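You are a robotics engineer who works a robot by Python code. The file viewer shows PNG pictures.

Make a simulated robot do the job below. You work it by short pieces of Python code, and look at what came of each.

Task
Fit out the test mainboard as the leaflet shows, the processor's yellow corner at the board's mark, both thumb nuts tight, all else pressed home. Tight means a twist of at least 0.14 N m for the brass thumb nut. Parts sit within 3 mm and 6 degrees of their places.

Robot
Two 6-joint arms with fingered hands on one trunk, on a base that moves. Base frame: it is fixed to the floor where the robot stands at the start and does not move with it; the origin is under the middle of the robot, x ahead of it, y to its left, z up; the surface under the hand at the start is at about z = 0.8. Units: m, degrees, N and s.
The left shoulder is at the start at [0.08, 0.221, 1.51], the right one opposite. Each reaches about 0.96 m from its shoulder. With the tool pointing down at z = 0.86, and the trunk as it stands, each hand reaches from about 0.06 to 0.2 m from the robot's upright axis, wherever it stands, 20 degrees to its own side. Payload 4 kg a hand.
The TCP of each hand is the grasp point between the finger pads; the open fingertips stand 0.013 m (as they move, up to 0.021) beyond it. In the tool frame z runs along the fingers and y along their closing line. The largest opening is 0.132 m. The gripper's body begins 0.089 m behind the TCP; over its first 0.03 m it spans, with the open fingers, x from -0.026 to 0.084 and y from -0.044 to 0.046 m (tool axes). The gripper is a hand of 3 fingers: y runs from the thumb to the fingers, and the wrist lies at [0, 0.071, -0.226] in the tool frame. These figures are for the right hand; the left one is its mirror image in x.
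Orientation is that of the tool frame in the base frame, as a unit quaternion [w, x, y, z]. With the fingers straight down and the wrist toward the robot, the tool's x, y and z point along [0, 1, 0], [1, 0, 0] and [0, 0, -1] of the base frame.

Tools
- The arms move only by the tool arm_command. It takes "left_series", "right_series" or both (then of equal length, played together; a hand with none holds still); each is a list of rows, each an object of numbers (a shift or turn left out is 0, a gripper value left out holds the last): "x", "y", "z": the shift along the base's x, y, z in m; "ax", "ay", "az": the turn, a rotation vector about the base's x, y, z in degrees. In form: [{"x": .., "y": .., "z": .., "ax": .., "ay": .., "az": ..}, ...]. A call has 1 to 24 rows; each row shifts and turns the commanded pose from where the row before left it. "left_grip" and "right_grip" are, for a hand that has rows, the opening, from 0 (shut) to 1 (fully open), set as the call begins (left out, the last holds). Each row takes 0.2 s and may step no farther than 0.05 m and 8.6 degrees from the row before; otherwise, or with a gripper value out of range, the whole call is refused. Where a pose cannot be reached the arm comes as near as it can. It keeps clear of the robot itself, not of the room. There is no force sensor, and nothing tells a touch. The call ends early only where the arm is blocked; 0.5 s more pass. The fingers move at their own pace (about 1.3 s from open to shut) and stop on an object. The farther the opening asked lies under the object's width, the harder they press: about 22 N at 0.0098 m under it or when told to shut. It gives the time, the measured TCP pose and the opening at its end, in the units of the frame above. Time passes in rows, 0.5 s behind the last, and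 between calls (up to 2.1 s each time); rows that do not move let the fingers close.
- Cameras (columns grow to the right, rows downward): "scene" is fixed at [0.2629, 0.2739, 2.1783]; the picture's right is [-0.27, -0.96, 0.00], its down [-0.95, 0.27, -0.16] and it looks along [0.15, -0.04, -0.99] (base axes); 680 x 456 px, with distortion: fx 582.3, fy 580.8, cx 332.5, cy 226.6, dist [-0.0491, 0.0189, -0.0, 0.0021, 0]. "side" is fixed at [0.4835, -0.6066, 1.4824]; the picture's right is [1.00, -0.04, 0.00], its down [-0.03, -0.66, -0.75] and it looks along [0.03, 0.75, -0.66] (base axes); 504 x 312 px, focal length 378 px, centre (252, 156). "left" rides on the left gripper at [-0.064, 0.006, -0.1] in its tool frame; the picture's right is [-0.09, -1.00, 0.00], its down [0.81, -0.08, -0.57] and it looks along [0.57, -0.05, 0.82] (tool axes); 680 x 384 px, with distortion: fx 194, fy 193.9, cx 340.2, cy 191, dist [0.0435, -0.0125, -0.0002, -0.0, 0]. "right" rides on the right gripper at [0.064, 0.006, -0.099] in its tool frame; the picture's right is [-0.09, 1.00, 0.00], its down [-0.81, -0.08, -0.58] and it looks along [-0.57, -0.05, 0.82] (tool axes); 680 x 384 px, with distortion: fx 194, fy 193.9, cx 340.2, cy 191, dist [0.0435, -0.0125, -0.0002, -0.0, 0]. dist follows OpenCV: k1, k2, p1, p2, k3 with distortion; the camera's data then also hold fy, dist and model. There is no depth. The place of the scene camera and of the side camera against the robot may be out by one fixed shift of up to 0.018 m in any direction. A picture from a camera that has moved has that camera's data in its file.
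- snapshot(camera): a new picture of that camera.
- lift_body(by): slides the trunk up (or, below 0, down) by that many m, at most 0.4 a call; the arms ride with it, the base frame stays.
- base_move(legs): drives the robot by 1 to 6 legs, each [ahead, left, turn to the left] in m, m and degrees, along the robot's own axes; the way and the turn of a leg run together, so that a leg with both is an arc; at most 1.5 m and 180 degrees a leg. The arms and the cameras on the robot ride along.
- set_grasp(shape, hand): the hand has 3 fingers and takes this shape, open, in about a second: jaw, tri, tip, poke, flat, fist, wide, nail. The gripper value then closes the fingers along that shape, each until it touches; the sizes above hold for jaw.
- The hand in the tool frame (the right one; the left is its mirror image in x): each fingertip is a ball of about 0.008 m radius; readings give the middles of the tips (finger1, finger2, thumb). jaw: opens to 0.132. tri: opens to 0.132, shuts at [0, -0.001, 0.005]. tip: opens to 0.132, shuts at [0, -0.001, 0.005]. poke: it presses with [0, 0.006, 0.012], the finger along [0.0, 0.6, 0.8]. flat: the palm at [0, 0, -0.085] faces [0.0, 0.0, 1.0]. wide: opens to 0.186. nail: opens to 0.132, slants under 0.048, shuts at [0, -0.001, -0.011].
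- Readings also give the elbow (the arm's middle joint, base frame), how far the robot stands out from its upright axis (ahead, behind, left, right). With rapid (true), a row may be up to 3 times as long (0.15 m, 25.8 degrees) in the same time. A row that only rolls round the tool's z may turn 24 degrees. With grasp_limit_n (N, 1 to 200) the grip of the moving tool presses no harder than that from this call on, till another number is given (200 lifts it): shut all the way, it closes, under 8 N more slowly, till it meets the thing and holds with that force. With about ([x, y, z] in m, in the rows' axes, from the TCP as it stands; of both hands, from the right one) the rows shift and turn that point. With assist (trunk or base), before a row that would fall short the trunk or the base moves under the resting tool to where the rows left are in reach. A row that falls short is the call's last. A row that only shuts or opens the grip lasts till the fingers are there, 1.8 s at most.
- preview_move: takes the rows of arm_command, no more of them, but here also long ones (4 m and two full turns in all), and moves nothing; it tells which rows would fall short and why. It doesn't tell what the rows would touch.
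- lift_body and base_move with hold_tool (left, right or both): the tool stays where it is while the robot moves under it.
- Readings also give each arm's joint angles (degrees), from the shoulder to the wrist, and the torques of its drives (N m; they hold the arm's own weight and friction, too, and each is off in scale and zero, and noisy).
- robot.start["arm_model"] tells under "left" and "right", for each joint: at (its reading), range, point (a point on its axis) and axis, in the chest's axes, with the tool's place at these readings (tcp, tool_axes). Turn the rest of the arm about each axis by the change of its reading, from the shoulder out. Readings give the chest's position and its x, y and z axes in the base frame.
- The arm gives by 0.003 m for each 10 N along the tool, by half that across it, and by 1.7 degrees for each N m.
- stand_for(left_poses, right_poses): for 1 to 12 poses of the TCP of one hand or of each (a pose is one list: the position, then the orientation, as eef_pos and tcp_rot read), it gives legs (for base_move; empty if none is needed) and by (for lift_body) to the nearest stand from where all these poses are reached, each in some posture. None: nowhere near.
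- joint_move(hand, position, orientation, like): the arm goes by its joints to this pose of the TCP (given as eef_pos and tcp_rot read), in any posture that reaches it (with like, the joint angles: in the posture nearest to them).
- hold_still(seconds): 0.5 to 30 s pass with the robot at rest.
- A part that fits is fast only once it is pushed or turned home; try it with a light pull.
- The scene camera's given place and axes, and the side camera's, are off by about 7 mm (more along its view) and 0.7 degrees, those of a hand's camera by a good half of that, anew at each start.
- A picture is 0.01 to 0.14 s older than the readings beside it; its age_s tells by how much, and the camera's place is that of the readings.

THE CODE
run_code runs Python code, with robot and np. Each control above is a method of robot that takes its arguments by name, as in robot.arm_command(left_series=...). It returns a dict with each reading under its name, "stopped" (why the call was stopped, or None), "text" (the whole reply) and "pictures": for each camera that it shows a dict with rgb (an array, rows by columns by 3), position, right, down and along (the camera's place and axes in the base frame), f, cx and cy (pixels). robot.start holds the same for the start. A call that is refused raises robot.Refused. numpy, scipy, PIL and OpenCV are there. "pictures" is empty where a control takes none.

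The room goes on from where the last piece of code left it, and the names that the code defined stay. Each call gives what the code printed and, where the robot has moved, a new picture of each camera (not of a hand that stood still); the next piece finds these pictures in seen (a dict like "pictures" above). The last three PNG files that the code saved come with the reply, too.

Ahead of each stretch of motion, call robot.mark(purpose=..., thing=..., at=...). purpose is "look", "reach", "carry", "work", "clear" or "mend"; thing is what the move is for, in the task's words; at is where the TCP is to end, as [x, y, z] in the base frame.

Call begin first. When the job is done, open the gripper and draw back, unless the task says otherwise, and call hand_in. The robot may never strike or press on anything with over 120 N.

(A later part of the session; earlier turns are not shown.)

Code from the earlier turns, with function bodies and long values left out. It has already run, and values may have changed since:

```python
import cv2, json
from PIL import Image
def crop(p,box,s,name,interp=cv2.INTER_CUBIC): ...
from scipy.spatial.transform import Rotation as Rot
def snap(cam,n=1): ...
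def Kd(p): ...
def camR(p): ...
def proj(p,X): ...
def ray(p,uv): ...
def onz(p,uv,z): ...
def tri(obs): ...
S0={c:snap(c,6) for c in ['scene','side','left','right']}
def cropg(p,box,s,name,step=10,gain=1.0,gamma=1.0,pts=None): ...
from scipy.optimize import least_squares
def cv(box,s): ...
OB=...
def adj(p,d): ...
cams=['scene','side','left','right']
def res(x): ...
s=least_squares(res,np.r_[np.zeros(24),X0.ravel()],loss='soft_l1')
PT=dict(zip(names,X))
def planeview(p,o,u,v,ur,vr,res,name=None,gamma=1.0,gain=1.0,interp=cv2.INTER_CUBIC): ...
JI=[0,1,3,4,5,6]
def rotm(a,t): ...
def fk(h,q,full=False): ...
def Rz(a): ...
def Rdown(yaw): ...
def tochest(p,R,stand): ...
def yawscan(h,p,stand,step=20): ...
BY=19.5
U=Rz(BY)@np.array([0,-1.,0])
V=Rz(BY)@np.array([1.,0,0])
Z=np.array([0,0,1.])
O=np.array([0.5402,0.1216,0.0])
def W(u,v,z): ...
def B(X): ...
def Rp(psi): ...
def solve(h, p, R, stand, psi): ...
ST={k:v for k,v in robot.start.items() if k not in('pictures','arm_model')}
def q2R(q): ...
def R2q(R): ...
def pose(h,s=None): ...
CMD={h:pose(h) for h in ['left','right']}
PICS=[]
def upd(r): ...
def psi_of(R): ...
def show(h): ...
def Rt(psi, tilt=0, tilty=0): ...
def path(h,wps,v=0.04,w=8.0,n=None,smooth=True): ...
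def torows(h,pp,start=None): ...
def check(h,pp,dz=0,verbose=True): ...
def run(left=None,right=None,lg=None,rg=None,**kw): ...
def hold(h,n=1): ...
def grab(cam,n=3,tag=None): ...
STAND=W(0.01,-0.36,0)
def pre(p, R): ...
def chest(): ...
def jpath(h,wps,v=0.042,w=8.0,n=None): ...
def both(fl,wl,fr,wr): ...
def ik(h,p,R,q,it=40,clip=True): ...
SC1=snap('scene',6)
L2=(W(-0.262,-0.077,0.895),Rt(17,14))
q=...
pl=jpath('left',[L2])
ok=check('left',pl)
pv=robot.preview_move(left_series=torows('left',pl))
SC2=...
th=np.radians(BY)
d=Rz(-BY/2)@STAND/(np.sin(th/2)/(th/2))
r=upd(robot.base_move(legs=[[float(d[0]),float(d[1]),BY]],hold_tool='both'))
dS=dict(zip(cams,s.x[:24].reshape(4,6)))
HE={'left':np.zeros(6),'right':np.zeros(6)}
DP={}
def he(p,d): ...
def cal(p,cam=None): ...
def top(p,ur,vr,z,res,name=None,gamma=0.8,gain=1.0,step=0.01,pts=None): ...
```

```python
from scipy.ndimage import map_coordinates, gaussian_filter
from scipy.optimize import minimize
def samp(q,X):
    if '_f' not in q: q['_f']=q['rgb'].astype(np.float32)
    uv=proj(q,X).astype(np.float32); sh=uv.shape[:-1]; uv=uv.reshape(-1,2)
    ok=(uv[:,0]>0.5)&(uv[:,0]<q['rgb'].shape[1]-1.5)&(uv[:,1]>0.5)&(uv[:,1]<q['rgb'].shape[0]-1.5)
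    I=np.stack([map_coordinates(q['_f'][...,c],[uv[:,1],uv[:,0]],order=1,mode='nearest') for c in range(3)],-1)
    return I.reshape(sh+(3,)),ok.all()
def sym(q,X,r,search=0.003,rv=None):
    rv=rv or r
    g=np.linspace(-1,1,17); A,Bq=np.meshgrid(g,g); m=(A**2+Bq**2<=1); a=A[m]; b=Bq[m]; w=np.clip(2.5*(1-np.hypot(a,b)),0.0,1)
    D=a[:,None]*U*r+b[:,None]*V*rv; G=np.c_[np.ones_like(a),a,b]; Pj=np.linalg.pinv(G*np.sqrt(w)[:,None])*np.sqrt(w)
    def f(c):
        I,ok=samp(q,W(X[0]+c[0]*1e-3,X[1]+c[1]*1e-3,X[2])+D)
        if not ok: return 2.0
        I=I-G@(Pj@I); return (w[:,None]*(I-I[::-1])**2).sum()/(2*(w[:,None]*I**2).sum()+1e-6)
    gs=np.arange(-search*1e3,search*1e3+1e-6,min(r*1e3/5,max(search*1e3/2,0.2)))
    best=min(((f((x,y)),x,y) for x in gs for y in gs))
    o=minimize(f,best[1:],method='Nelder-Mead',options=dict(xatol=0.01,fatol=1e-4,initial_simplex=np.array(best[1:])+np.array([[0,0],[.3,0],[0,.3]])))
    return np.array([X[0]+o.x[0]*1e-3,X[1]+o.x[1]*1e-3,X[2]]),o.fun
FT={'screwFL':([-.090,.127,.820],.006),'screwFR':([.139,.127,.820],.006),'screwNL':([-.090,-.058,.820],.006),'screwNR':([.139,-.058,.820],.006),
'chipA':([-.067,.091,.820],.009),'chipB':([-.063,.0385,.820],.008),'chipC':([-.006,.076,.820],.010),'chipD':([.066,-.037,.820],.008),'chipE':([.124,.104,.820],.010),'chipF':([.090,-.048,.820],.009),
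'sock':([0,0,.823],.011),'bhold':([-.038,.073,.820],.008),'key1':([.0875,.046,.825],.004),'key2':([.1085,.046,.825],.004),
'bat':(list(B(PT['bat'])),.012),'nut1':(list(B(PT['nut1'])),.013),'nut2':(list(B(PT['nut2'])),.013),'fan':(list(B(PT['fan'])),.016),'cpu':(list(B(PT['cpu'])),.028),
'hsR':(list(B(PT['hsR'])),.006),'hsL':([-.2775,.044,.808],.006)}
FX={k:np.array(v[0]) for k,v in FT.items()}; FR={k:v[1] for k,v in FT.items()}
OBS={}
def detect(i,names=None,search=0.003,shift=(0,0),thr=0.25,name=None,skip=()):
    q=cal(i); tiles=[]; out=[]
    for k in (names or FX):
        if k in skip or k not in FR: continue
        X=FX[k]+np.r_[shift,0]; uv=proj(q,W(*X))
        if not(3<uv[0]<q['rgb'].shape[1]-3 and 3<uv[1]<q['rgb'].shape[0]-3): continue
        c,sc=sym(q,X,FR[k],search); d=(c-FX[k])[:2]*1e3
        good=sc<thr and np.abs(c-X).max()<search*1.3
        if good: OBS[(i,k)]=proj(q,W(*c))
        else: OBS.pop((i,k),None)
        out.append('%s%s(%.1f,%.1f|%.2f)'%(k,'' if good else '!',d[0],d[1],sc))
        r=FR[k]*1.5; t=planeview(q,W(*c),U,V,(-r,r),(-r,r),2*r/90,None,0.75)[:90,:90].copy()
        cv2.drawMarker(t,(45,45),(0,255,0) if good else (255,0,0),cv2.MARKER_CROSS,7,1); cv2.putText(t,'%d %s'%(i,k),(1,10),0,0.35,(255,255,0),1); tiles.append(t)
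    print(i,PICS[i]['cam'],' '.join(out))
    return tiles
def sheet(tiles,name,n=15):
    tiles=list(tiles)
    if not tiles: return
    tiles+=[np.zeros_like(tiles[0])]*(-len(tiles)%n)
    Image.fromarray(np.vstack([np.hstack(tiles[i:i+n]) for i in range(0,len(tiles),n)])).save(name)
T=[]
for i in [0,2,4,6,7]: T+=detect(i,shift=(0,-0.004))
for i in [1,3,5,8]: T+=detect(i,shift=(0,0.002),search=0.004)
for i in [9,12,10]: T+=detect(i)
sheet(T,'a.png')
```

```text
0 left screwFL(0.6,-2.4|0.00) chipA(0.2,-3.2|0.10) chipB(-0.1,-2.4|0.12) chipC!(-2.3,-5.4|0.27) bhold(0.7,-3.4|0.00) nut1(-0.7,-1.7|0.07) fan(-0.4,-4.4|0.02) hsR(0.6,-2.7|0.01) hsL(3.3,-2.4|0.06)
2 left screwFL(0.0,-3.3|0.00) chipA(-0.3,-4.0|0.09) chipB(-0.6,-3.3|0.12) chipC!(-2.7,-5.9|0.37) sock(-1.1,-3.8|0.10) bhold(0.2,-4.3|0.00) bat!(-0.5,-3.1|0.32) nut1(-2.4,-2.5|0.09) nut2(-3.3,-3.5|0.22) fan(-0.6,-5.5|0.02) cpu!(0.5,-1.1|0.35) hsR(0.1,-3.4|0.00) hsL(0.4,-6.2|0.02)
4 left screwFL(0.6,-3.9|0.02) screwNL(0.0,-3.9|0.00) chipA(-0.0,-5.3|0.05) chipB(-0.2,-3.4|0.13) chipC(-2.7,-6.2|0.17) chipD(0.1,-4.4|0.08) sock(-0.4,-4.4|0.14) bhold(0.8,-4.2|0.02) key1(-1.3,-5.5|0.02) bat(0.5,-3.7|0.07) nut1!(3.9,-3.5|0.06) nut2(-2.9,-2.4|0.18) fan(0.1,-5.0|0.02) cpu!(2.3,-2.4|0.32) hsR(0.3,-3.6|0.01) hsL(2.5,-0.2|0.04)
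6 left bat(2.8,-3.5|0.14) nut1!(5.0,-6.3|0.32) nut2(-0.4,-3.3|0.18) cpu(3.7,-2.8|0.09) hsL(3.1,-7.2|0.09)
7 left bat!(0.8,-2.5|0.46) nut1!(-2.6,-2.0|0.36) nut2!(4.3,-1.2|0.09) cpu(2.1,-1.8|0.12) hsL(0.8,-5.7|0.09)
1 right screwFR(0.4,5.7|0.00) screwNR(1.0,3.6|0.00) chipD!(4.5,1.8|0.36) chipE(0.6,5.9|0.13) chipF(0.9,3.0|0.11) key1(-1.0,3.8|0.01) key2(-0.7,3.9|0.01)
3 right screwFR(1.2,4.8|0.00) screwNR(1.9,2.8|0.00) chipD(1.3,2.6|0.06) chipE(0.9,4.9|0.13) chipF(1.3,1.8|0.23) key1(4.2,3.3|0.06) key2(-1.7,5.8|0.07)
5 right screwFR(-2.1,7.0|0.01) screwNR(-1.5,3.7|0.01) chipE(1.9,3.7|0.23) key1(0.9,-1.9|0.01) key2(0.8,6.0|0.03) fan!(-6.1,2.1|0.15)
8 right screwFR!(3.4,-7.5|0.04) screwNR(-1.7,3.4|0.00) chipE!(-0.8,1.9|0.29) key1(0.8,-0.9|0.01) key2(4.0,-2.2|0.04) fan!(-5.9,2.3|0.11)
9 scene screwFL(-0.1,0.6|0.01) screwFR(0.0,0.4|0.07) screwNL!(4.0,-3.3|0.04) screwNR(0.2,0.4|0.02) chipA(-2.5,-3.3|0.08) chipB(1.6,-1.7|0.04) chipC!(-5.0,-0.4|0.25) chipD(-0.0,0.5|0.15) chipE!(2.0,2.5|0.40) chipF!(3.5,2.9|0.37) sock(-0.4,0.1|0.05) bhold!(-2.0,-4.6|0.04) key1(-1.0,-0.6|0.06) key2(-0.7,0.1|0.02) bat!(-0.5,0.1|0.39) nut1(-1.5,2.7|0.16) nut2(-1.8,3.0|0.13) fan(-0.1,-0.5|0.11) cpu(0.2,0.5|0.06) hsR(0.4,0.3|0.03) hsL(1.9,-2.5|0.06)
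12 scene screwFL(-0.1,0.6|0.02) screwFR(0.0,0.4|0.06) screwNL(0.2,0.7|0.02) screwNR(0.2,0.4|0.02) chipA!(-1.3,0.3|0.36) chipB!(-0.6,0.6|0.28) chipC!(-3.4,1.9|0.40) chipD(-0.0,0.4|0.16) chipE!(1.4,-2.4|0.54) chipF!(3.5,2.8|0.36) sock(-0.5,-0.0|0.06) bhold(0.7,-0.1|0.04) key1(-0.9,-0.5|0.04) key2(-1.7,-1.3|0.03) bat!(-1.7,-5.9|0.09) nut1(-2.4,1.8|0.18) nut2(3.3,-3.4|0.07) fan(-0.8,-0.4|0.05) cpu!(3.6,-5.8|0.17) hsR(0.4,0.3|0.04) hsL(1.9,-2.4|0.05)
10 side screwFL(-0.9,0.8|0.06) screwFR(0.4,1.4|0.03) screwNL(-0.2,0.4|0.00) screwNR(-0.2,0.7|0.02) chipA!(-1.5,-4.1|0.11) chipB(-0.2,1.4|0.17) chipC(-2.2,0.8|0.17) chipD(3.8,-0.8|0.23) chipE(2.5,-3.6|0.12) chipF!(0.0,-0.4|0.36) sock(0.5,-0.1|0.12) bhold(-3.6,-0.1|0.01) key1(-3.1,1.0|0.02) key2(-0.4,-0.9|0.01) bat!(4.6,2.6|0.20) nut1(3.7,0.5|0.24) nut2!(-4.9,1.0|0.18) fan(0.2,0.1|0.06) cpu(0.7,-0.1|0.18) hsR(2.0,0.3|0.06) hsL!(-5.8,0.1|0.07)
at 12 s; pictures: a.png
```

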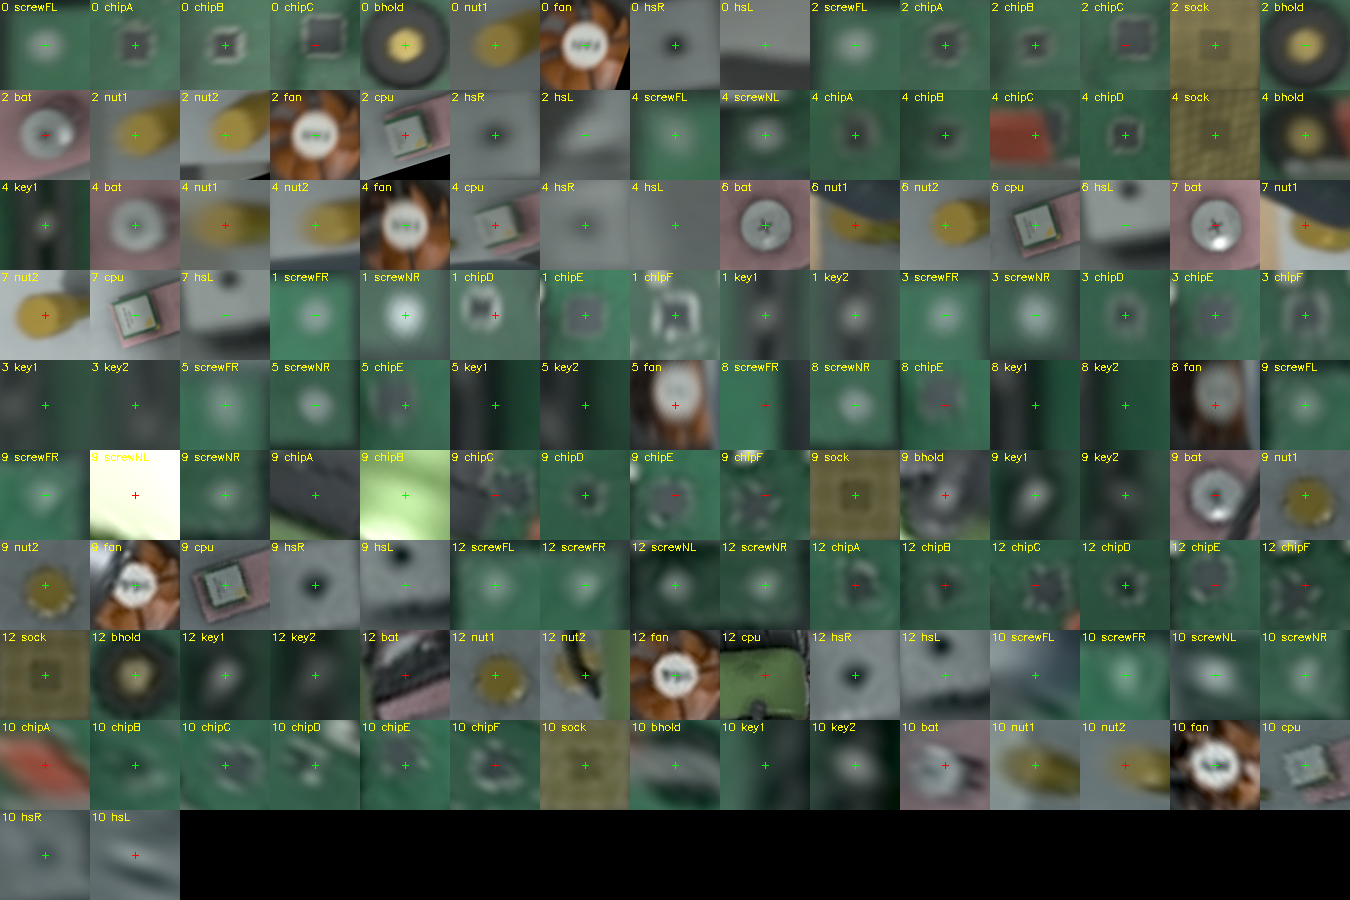

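```python
keep={0:'screwFL chipA chipB bhold fan hsR',2:'screwFL chipA chipB sock bhold fan hsR',4:'screwFL screwNL chipB chipD sock bhold key1 fan hsR',6:'cpu',7:'cpu',
1:'screwFR screwNR chipE chipF key1 key2',3:'screwFR screwNR chipD chipE chipF',5:'screwFR screwNR',8:'screwNR',9:'screwFL screwFR screwNR chipD sock key1 key2 fan cpu hsR',
12:'screwFL screwFR screwNL screwNR chipD sock bhold key1 fan hsR',10:'screwFR screwNL screwNR sock key2 fan cpu'}
OBS={k:v for k,v in OBS.items() if k[1] in keep.get(k[0],'').split()}
SIG={}
idm=dict(scene=9,side=10,left=0,right=1)
for n in ['lf1','lf2','ln1','ln2','matNL','matFR','smatFR','nut1','nut2','tabNL','pcil','leafBL','bat','jsock','jump']:
    FX[n]=B(PT[n])
    for c,u in OB[n].items(): OBS[(idm[c],n)]=u; SIG[(idm[c],n)]=0.5
c6=cv((240,60),5)
for n,u in [('bat',c6(725,29)),('nut2',c6(577,737)),('tabNL',c6(603,914))]: OBS[(6,n)]=u; SIG[(6,n)]=0.5
c5=cv((200,0),3)
for n,u in [('matNL',c5(315,309)),('ln2',c5(548,66)),('lf1',c5(773,218)),('lf2',c5(747,262)),('key1',c5(692,137)),('key2',c5(664,186)),('pcil',c5(849,100))]: OBS[(5,n)]=u; SIG[(5,n)]=0.5
c4=cv((280,0),4)
for n,u in [('lf1',c4(94,137)),('lf2',c4(79,35)),('pcil',c4(130,362))]: OBS[(4,n)]=u; SIG[(4,n)]=0.5
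FX['hsL']=np.array([-.2768,.0462,.808])
from scipy.sparse import lil_matrix
SP,SR=0.0005,np.radians(0.12)
EXTRA=[]
def BA(verbose=True,thr=0.8):
    ids=sorted({i for i,k in OBS if PICS[i]['cam'] in('left','right')}); nm=sorted({k for i,k in OBS})
    o1=24; o2=o1+6*len(ids); ci={'scene':0,'side':1,'left':2,'right':3}
    x0=np.r_[dS['scene'],dS['side'],HE['left'],HE['right'],np.concatenate([DP.get(i,np.zeros(6)) for i in ids]),np.concatenate([FX[k] for k in nm])]
    byp={}
    for (i,k) in OBS: byp.setdefault(i,[]).append(k)
    ni={k:j for j,k in enumerate(nm)}; X00=x0[o2:].copy()
    def camof(x,i):
        p=PICS[i]; c=ci[p['cam']]; d=x[6*c:6*c+6]
        if c<2: return adj(p,d)
        j=ids.index(i); return adj(he(p,d),x[o1+6*j:o1+6*j+6])
    UV={i:np.array([OBS[(i,k)] for k in ks]) for i,ks in byp.items()}; SG={i:np.array([SIG.get((i,k),0.25) for k in ks])[:,None] for i,ks in byp.items()}
    def rp(x,i):
        X=x[o2:].reshape(-1,3)[[ni[k] for k in byp[i]]]
        return proj(camof(x,i),O+X@np.array([U,V,Z]))-UV[i]
    def rob(r): return np.sign(r)*np.sqrt(2*4*(np.sqrt(1+r*r/4)-1))
    def ex(x):
        X=x[o2:].reshape(-1,3); return np.array([(sum(c*X[ni[k],a] for k,a,c in terms)-val)/sg for terms,val,sg in EXTRA if all(k in ni for k,a,c in terms)])
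    pw=np.r_[np.tile([0.012]*3+[np.radians(0.7)]*3,2),np.tile([0.003]*3+[np.radians(0.35)]*3,2),np.tile([SP]*3+[SR]*3,len(ids))]
    def res(x): return np.concatenate([rob(rp(x,i)/SG[i]).ravel() for i in byp]+[x[:o2]/pw,(x[o2:]-X00)/0.02,ex(x)])
    def jac(x):
        J=np.zeros((len(r0),len(x))); row=0; h=1e-6
        for i in byp:
            f=lambda y:rob(rp(y,i)/SG[i]).ravel(); b=f(x); n=len(b); c=ci[PICS[i]['cam']]
            cols=list(range(6*c,6*c+6))+(list(range(o1+6*ids.index(i),o1+6*ids.index(i)+6)) if c>1 else [])
            for cc in cols:
                y=x.copy(); y[cc]+=h; J[row:row+n,cc]=(f(y)-b)/h
            for a in range(3):
                y=x.copy(); y[o2+a::3]+=h; dd=(f(y)-b)/h
                for m,k in enumerate(byp[i]): J[row+2*m:row+2*m+2,o2+3*ni[k]+a]=dd[2*m:2*m+2]
            row+=n
        J[row:row+o2,:o2]=np.diag(1/pw); row+=o2; n=len(x)-o2; J[row:row+n,o2:]=np.eye(n)/0.02; row+=n
        for terms,val,sg in EXTRA:
            if all(k in ni for k,a,c in terms):
                for k,a,c in terms: J[row,o2+3*ni[k]+a]+=c/sg
                row+=1
        return J
    r0=res(x0); so=least_squares(res,x0,jac,x_scale='jac',max_nfev=30); x=so.x
    global COV; COV=np.linalg.inv(so.jac.T@so.jac); sd=np.sqrt(np.diag(COV))
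    dS['scene'],dS['side'],HE['left'],HE['right']=x[:24].reshape(4,6).copy()
    for j,i in enumerate(ids): DP[i]=x[o1+6*j:o1+6*j+6].copy()
    for k in nm: FX[k]=x[o2+3*ni[k]:o2+3*ni[k]+3].copy()
    global FSD; FSD={k:sd[o2+3*ni[k]:o2+3*ni[k]+3] for k in nm}
    if verbose:
        print('cost',round(2*so.cost,1),'nobs',2*len(OBS))
        for c,h in [(2,'left'),(3,'right')]: print(h,'HE mm',np.round(HE[h][:3]*1e3,2),'deg',np.round(np.degrees(HE[h][3:]),2),'sd',np.round(sd[6*c:6*c+3]*1e3,2),np.round(np.degrees(sd[6*c+3:6*c+6]),2))
        print('big:',[(i,k,np.round(e,1).tolist()) for i in byp for k,e in zip(byp[i],rp(x,i)) if np.abs(e).max()>thr])
def pfx(ks=None):
    for k in (ks or sorted(FSD)): print(k,np.round(FX[k]*1e3,1),np.round(FSD[k]*1e3,1),end=' | ')
    print()
def pdp(ids):
    for i in ids:
        if i in DP: print(i,PICS[i]['tag'],'dp uvz',np.round(np.array([U,V,Z])@DP[i][:3]*1e3,2),'deg',np.round(np.degrees(DP[i][3:]),2))
BA(); pfx(); pdp(range(9))
```

```text
cost 42.9 nobs 238
left HE mm [-5.71  0.06  1.82] deg [ 0.02 -0.01 -0.05] sd [1.28 1.49 1.52] [0.19 0.16 0.14]
right HE mm [-2.25 -0.35  1.71] deg [-0.01 -0.19  0.34] sd [1.44 1.65 1.53] [0.24 0.19 0.19]
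big: []
bat [-206.6  -63.7  818.2] [1.5 1.3 2.5] | bhold [-37.2  75.  820.4] [1.4 1.1 1.8] | chipA [-67.1  93.1 819.2] [2.3 1.8 7.8] | chipB [-63.2  41.4 820.3] [1.4 1.1 1.8] | chipD [ 66.2 -35.2 819.9] [1.1 0.9 2. ] | chipE [124.9 107.  819.4] [ 1.1  1.2 18.7] | chipF [ 89.9 -48.6 816. ] [1.3 3.4 8.3] | cpu [-262.7  -75.4  819.4] [1.7 1.4 2.1] | fan [106.7 314.9 815.8] [1.5 1.4 2.1] | hsR [-174.6   65.6  808.2] [1.6 1.3 1.9] | jsock [131.5 -37.1 826.8] [1.1 1.  2.1] | jump [360.9 -31.7 830.6] [1.2 1.1 2.2] | key1 [ 86.6  47.3 824.2] [1.1 0.9 1.7] | key2 [107.8  47.4 824.8] [1.1 0.9 1.7] | leafBL [-373.   162.8  806.2] [2.5 1.9 2.7] | lf1 [ 86.8 114.3 829.5] [1.2 1.  1.9] | lf2 [107.3 114.6 828.9] [1.2 1.  1.8] | ln1 [ 85.7 -30.9 829.8] [1.2 1.1 2.1] | ln2 [107.6 -31.3 828.8] [1.1 1.  1.9] | matFR [400.9 165.  806.6] [1.5 1.4 2.4] | matNL [224.6 -74.6 805.5] [1.  1.  2.1] | nut1 [-362.9  -23.8  831.7] [2.2 1.7 2.3] | nut2 [-328.4  -98.1  831.7] [2.1 1.6 2.3] | pcil [ 33.5 114.7 829.1] [1.3 1.  1.8] | screwFL [-90.  130.1 819.1] [1.5 1.2 1.9] | screwFR [139.9 129.5 820.6] [1.1 0.9 1.8] | screwNL [-90.1 -55.7 819.9] [1.4 1.1 1.8] | screwNR [139.3 -56.1 820.7] [1.  0.9 1.7] | smatFR [-190.1  -30.5  803.4] [1.8 1.4 2.1] | sock [ -0.5   2.  822.3] [1.2 1.  1.7] | tabNL [-406.2 -135.9  801.7] [2.4 1.9 2.4] | 
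0 start dp uvz [-0.12 -0.1   0.07] deg [ 0.03  0.04 -0.03]
1 start dp uvz [ 0.14 -0.24 -0.04] deg [-0.07  0.05  0.02]
2 lifted dp uvz [-0.01  0.13  0.15] deg [ 0.03 -0.06  0.03]
3 lifted dp uvz [-0.06  0.07 -0.07] deg [ 0.03 -0.02 -0.02]
4 L1 dp uvz [ 0.14  0.22 -0.15] deg [-0.04 -0.01  0.  ]
5 R1 dp uvz [-0.1  -0.07  0.07] deg [ 0.04  0.04 -0.03]
6 L2a dp uvz [-0.39  0.24  0.11] deg [ 0.07 -0.03 -0.01]
7 L2b dp uvz [ 0.42 -0.33 -0.15] deg [-0.1   0.03  0.02]
8 R1b dp uvz [-0.03  0.04  0.02] deg [ 0.01 -0.01 -0.  ]
at 12 s; pictures: none, as the robot has not moved
```

```python
def sphere(q,C,r,n=40):
    d=C-q['position']; L=np.linalg.norm(d); d/=L; a=np.cross(d,[0.3,0.5,0.8]); a/=np.linalg.norm(a); b=np.cross(d,a); t=np.linspace(0,2*np.pi,n)
    rr_=r*np.sqrt(1-r*r/L/L); return proj(q,C-d*r*r/L+rr_*(np.cos(t)[:,None]*a+np.sin(t)[:,None]*b))
def view(i,box,s,name=None,polys=(),pts=None,gamma=0.75,gain=1.0,step=10):
    p=PICS[i] if isinstance(i,(int,np.integer)) else i
    c=cropg(p,box,s,None,step=step,gamma=gamma,gain=gain,pts=pts)
    for uv,col in polys:
        cv2.polylines(c,[np.round(((np.asarray(uv)-box[:2])+0.5)*s*16-8).astype(np.int32)],False,col,1,cv2.LINE_AA,4)
    if name: Image.fromarray(c).save(name)
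    return c
def tips(i,q=None,col=(255,0,255),r=0.008):
    p=PICS[i]; h=p['cam']; P_,R=pose(h,p['st']); q=q or he(p,HE[h])
    return [(sphere(q,P_+R@np.array(t),r),col) for t in p['st'][h+'_fingertips']]
view(7,(220,110,490,240),5,'a.png',tips(7)+tips(7,PICS[7],(0,255,255)),gamma=0.6)
view(4,(180,110,520,240),4,'b.png',tips(4)+tips(4,PICS[4],(0,255,255)),gamma=0.6)
view(5,(180,110,520,240),4,'c.png',tips(5)+tips(5,PICS[5],(0,255,255)),gamma=0.6);
```

```text
at 12 s; pictures: a.png, b.png, c.png
```

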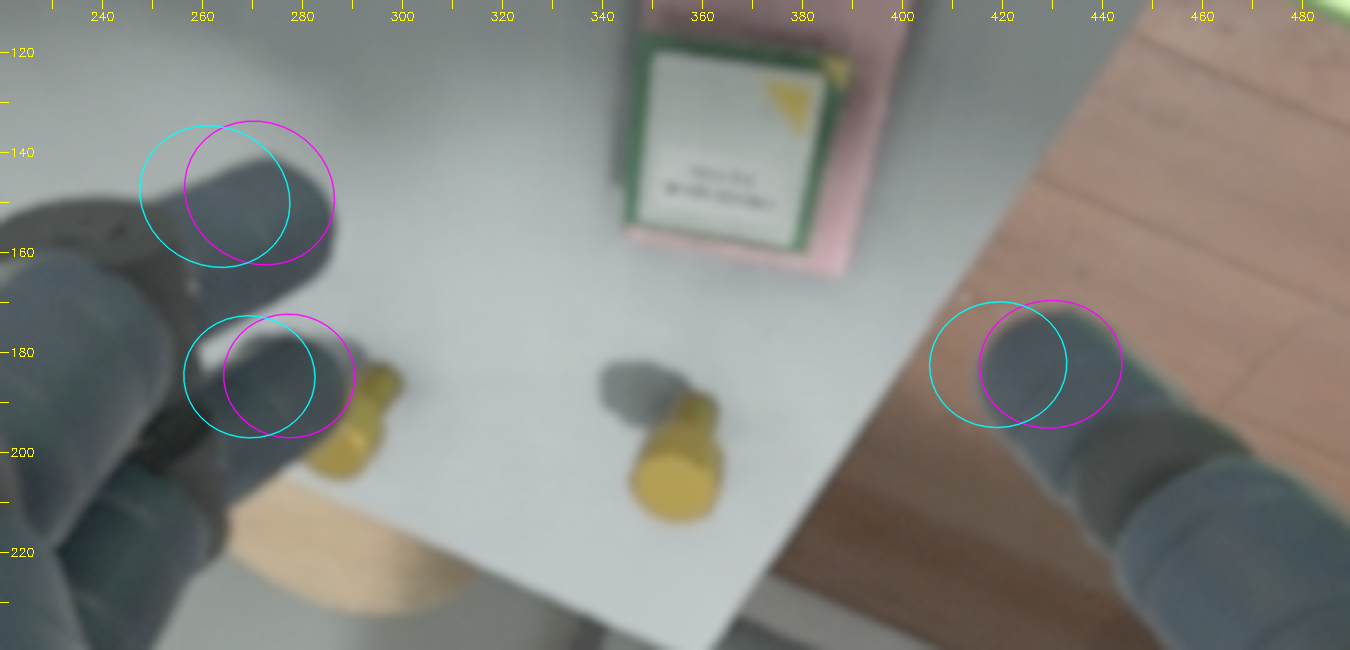

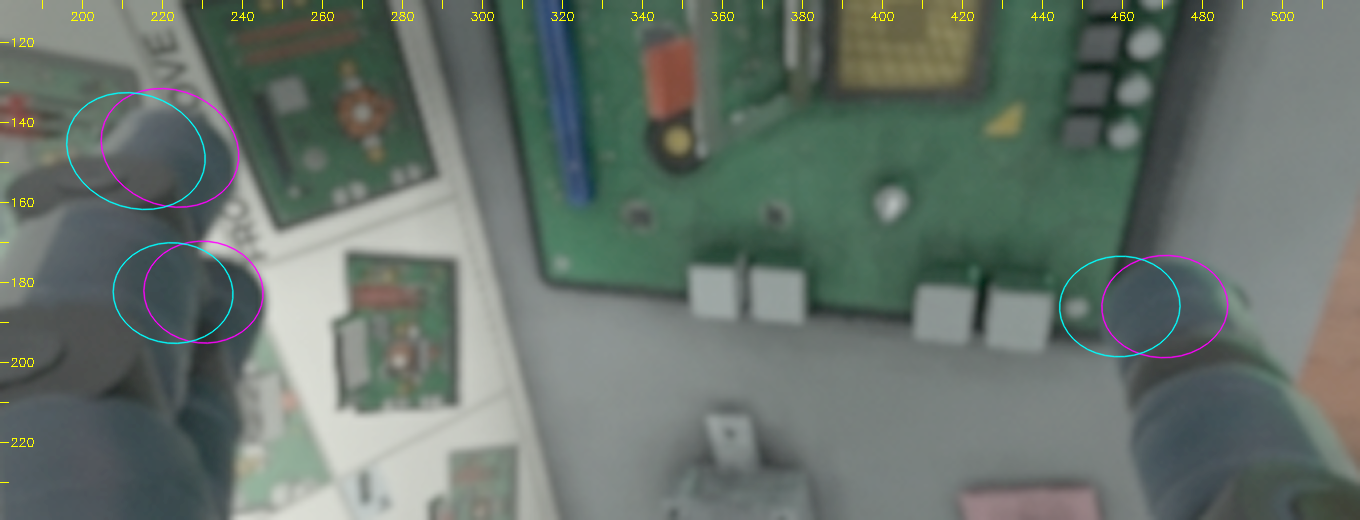

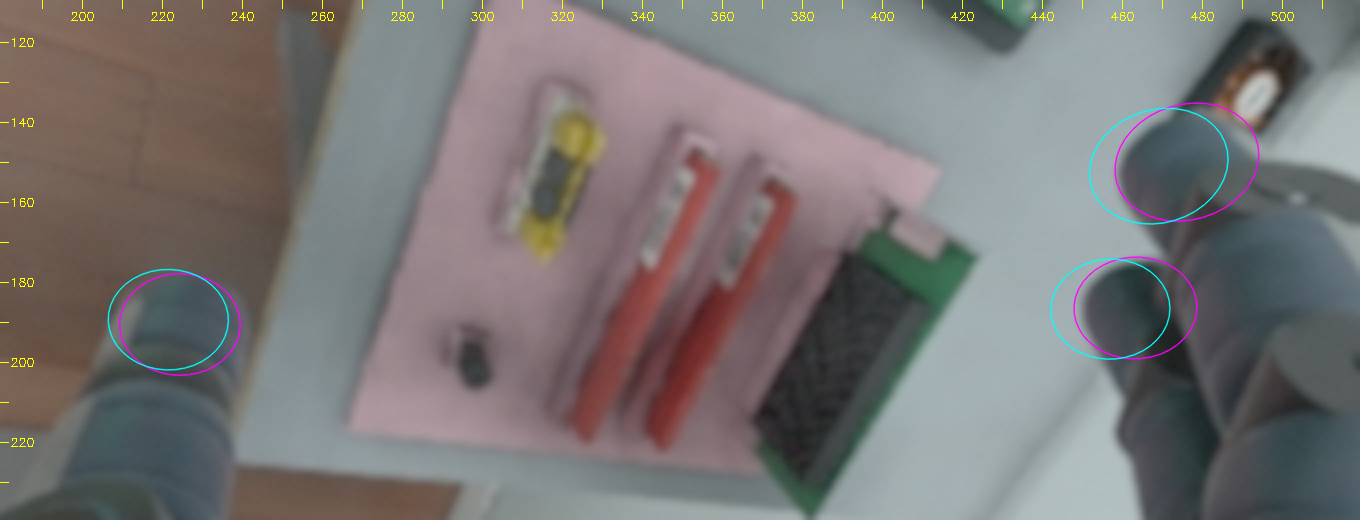

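```python
a=top(7,(-0.295,-0.18),(-0.11,-0.04),0.818,0.0001,None); b=top(6,(-0.295,-0.18),(-0.11,-0.04),0.818,0.0001,None)
Image.fromarray(np.vstack([a,b])).save('a.png')
a=top(2,(-0.033,0.033),(-0.03,0.036),0.8223,0.0001,None,gamma=0.8,gain=2.5); b=top(4,(-0.033,0.033),(-0.03,0.036),0.8223,0.0001,None,gamma=0.8,gain=3)
c=top(0,(-0.033,0.033),(-0.03,0.036),0.8223,0.0001,None,gamma=0.8,gain=2.5); d=top(10,(-0.033,0.033),(-0.03,0.036),0.8223,0.0001,None,gamma=0.8,gain=2.5)
Image.fromarray(np.vstack([np.hstack([a,b]),np.hstack([c,d])])).save('b.png')
a=view(4,(410,225,470,290),10); b=view(2,(610,185,680,260),9)[:650]
Image.fromarray(np.hstack([a,b])).save('c.png')
```

```text
at 12 s; pictures: a.png, b.png, c.png
```

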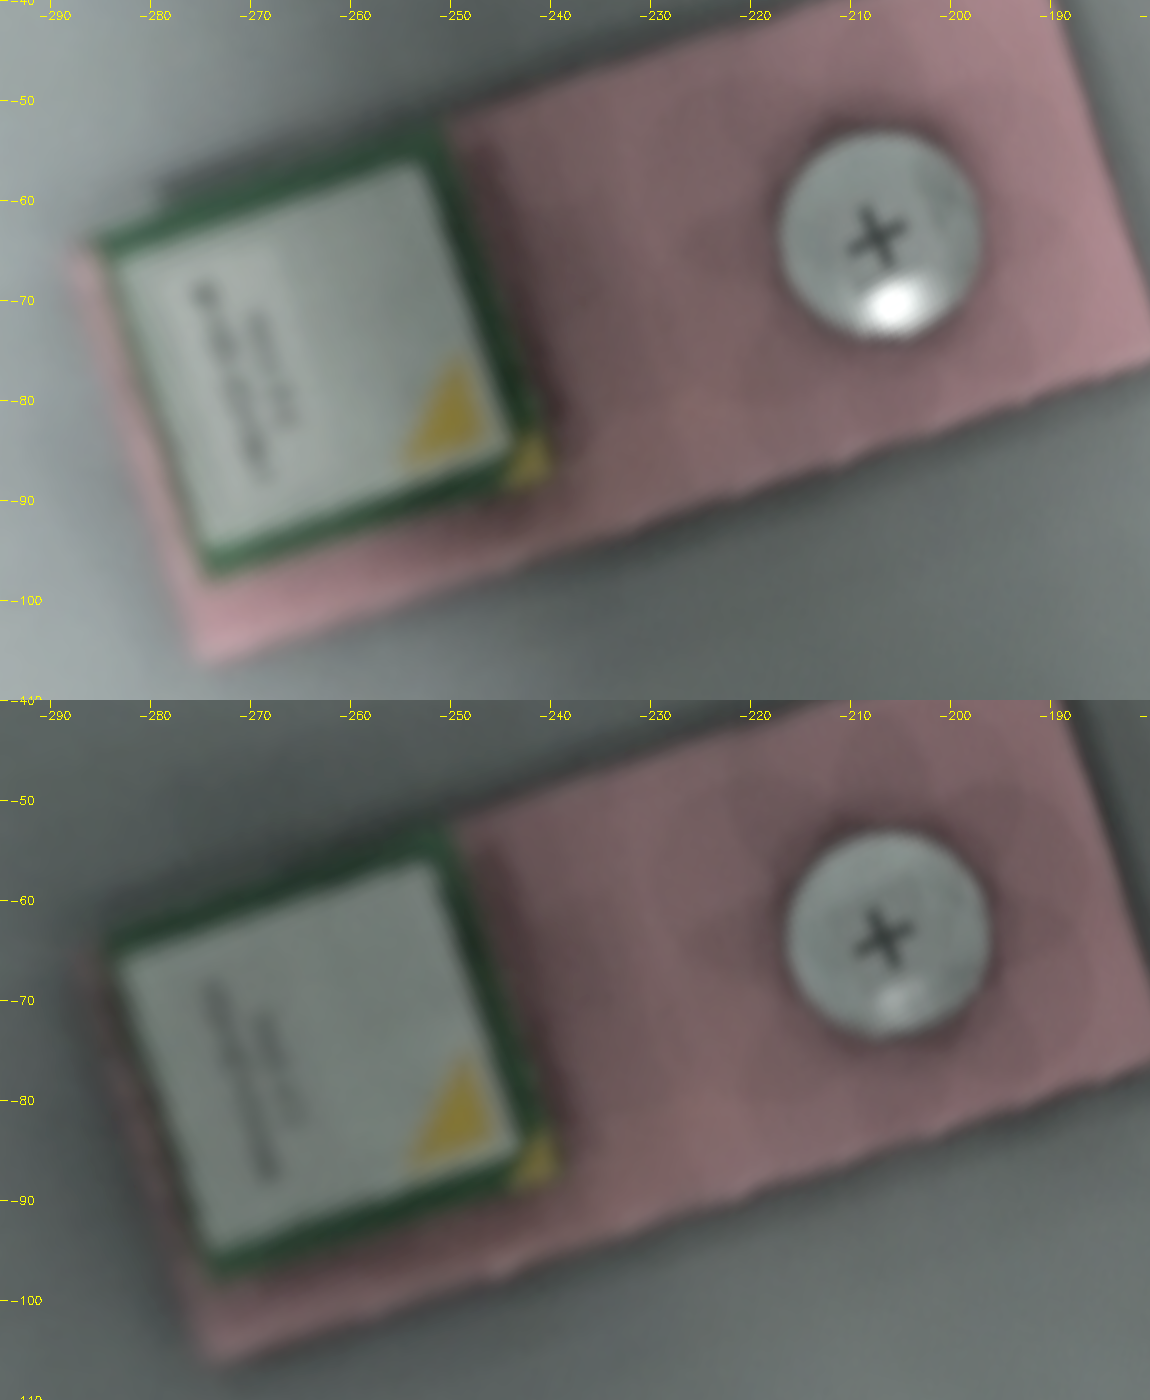

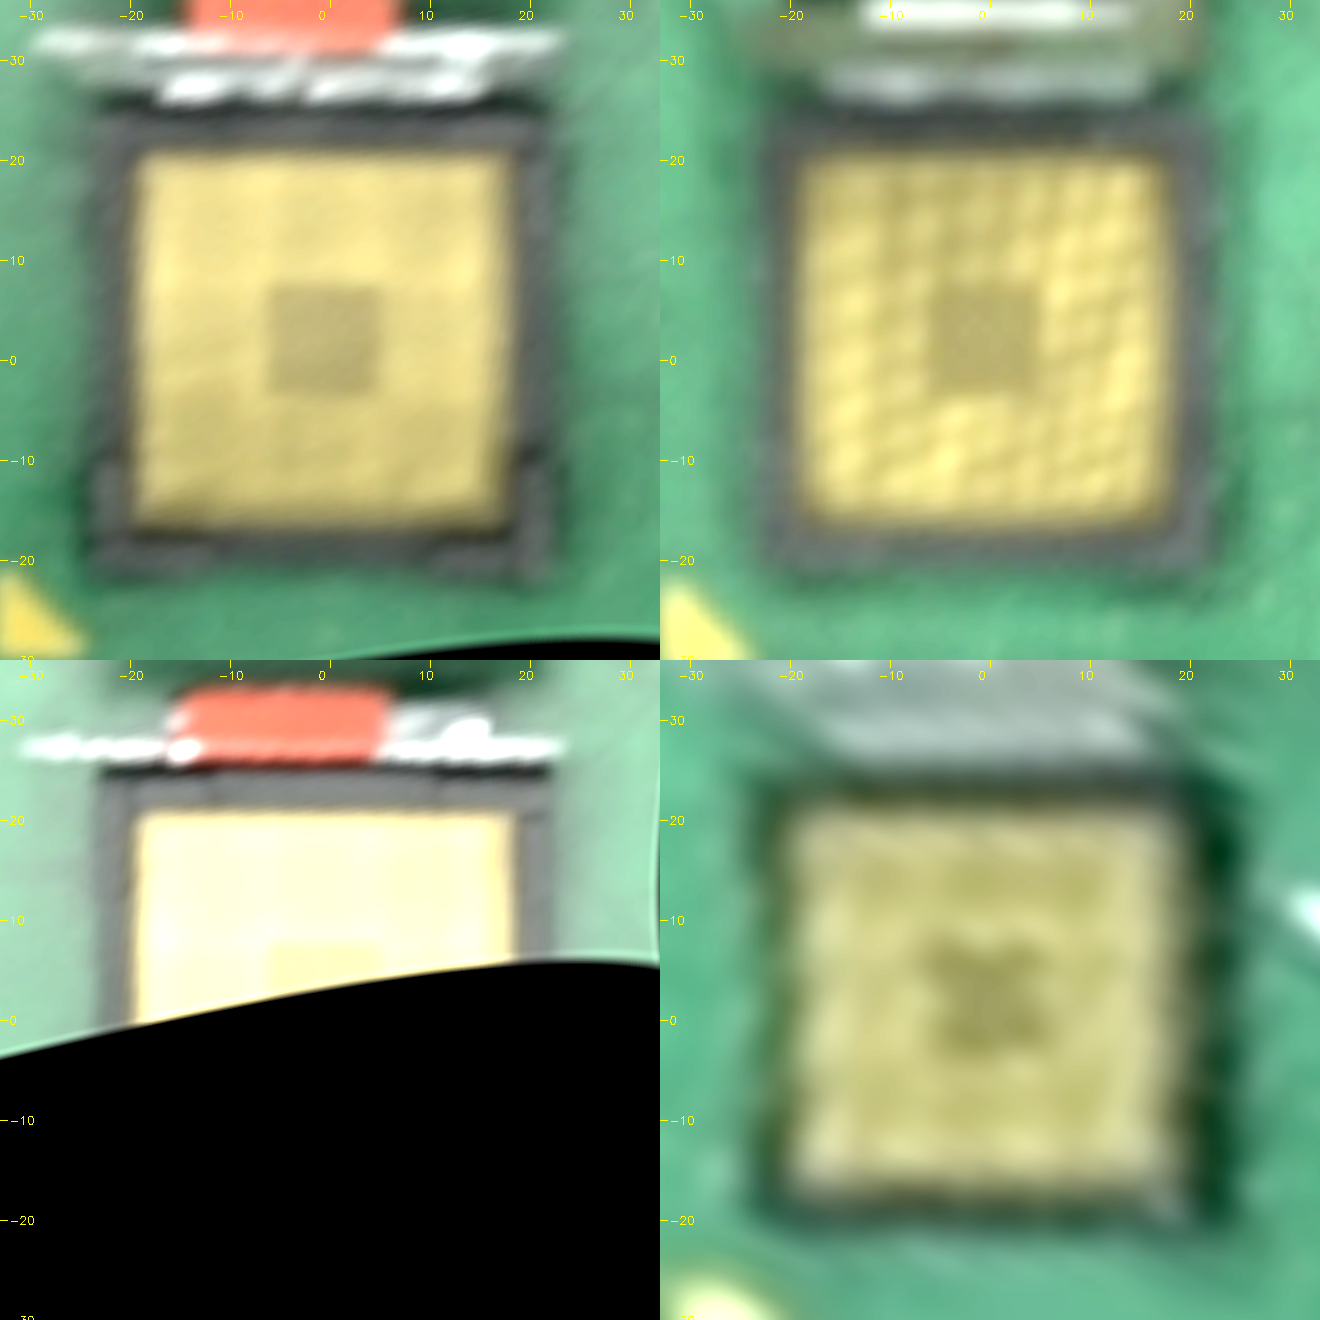

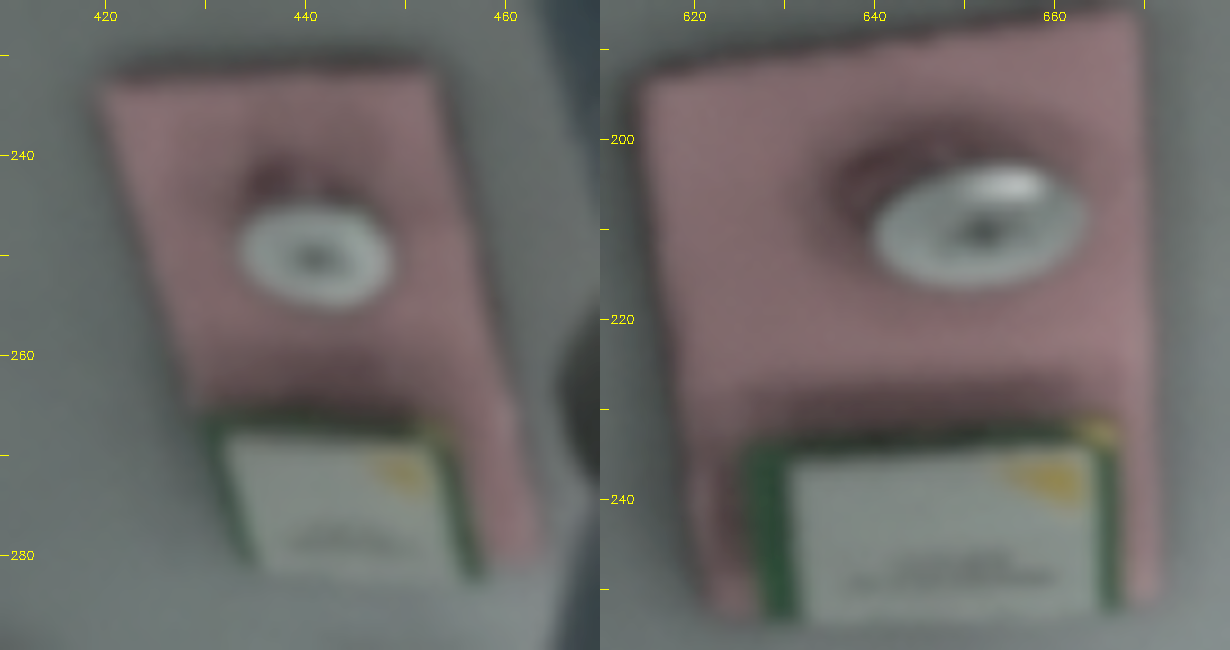

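```python
robot.mark(purpose='reach',thing='processor',at=W(-0.262,-0.075,0.821).tolist())
CMD['left']=pose('left')
pl=path('left',[(W(-0.262,-0.075,0.845),Rt(18.1,0))],v=0.02,w=5); ok=check('left',pl)
if ok:
    run(pl,lg=0.40); show('left')
    a=grab('left',tag='cpu hover'); print(a['id'])
    view(a['id'],(250,60,450,240),6,'a.png',tips(a['id']))
```

```text
left n 4 ok min [  15.  -21.   85.    1. -114.    3.] max [  16.  -11.  102.    2. -109.    3.] end [  16.  -11.   85.    2. -114.    3.] e 0.0000
left t 13.9 uvz [-0.263  -0.0736  0.8442] psi 18.3 zax [-0.0028  0.0029] w 0.0518 
   meas-cmd mm [-1.   1.4 -0.8] rot [ 0.21 -0.1   0.19] q [15.5, -11.5, 0.0, 85.2, 1.9, -113.5, 2.8] tq [2.06, 5.94, -0.78, 6.42, -0.1, -0.57, 0.26] 
   tips [[-0.0122, 0.0339, 0.0047], [0.0119, 0.0344, 0.0051], [0.0005, -0.0344, 0.0039]] chest [0.206, -0.0076, 1.5786]
13
at 14 s; pictures: scene, left, side, a.png
```

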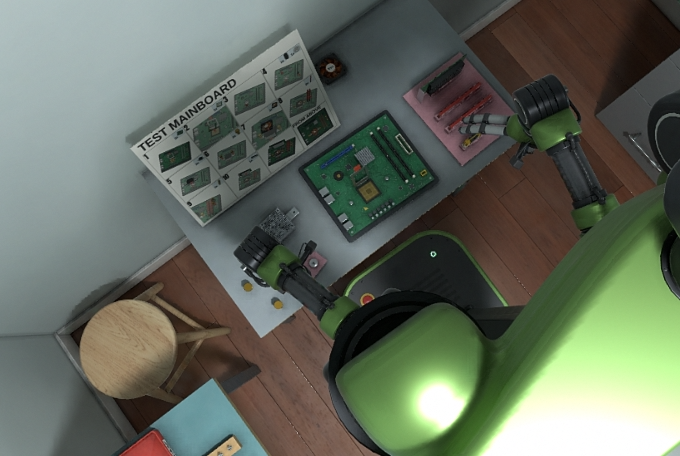

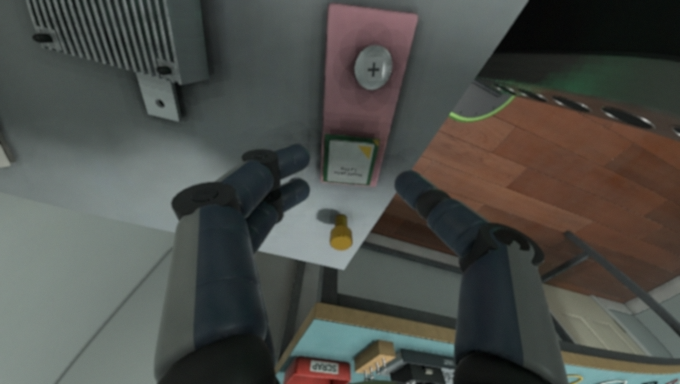

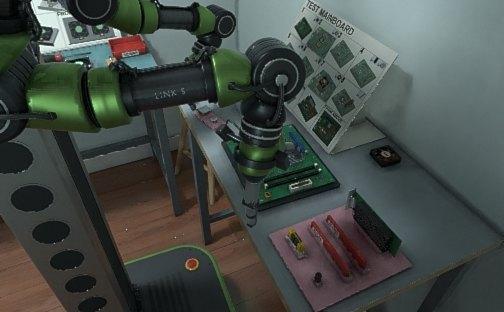

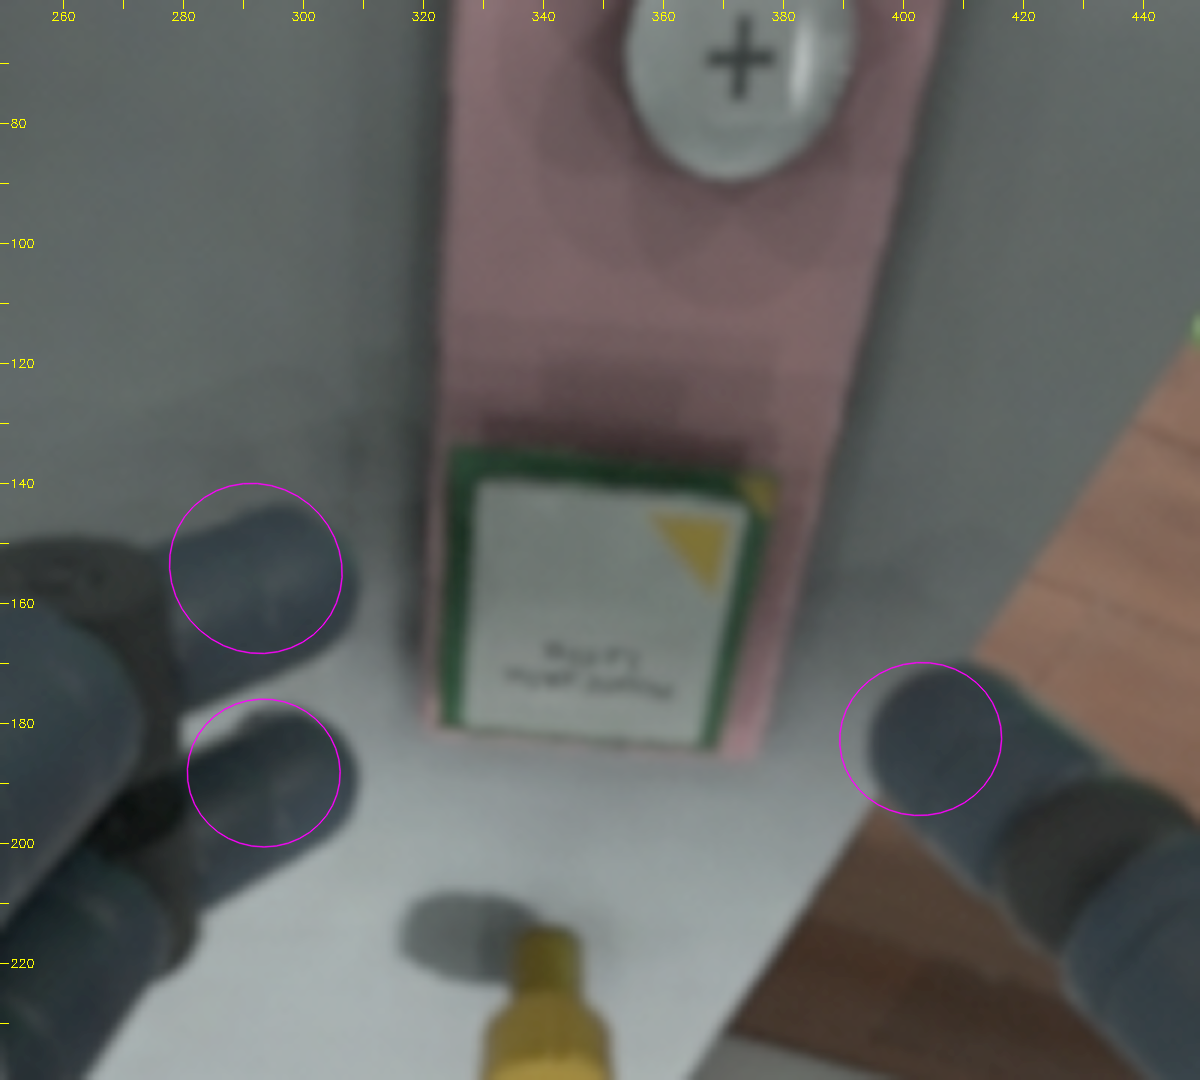

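```python
r=robot.snapshot(camera='left'); print(r.keys()); print(r['text'])
for p in PICS:
    if p['cam'] in('left','right'):
        P_,R=pose(p['cam'],p['st']); print(p['id'],p['cam'],np.round(R.T@(p['position']-P_)*1e3,2),np.round(camR(p)@R,4).ravel())
p=r['pictures']['left']; print(p['position'],PICS[13]['position'])
```

```text
dict_keys(['stopped', 'text', 'taken', 'pictures'])
taken
0 left [ -64.      6.12 -100.02] [-0.0929 -0.9957 -0.0011  0.8153 -0.0754 -0.5742  0.5716 -0.0542  0.8187]
1 right [ 64.4    5.02 -99.41] [-0.092   0.9958 -0.0028 -0.8142 -0.0768 -0.5755 -0.5733 -0.0507  0.8178]
2 left [-63.8    5.66 -99.68] [-0.0919 -0.9958 -0.0001  0.8156 -0.0752 -0.5737  0.5713 -0.0529  0.819 ]
3 right [ 63.32   6.52 -99.4 ] [-0.092   0.9958  0.0011 -0.8151 -0.0747 -0.5746 -0.572  -0.0537  0.8185]
4 left [ -62.61    6.76 -100.73] [-0.0929 -0.9957 -0.      0.8152 -0.0761 -0.5742  0.5717 -0.0534  0.8187]
5 right [ 64.05   6.3  -99.62] [-0.0909  0.9959  0.0003 -0.8156 -0.0743 -0.5738 -0.5714 -0.0524  0.819 ]
6 left [-64.61   6.31 -99.97] [-0.0925 -0.9957 -0.0027  0.8158 -0.0743 -0.5736  0.5709 -0.0552  0.8192]
7 left [ -61.86    6.64 -101.39] [-0.0934 -0.9956 -0.0005  0.8156 -0.0762 -0.5736  0.5711 -0.054   0.8191]
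8 right [ 64.91   5.89 -99.94] [-0.0941  0.9956 -0.002  -0.8144 -0.0781 -0.575  -0.5726 -0.0525  0.8181]
13 left [ -63.43    5.2  -100.89] [-0.0903 -0.9959 -0.0011  0.815  -0.0733 -0.5749  0.5724 -0.0528  0.8182]
[0.4258 0.2976 0.945 ] [0.4258 0.2976 0.945 ]
at 14 s; pictures: none, as the robot has not moved
```

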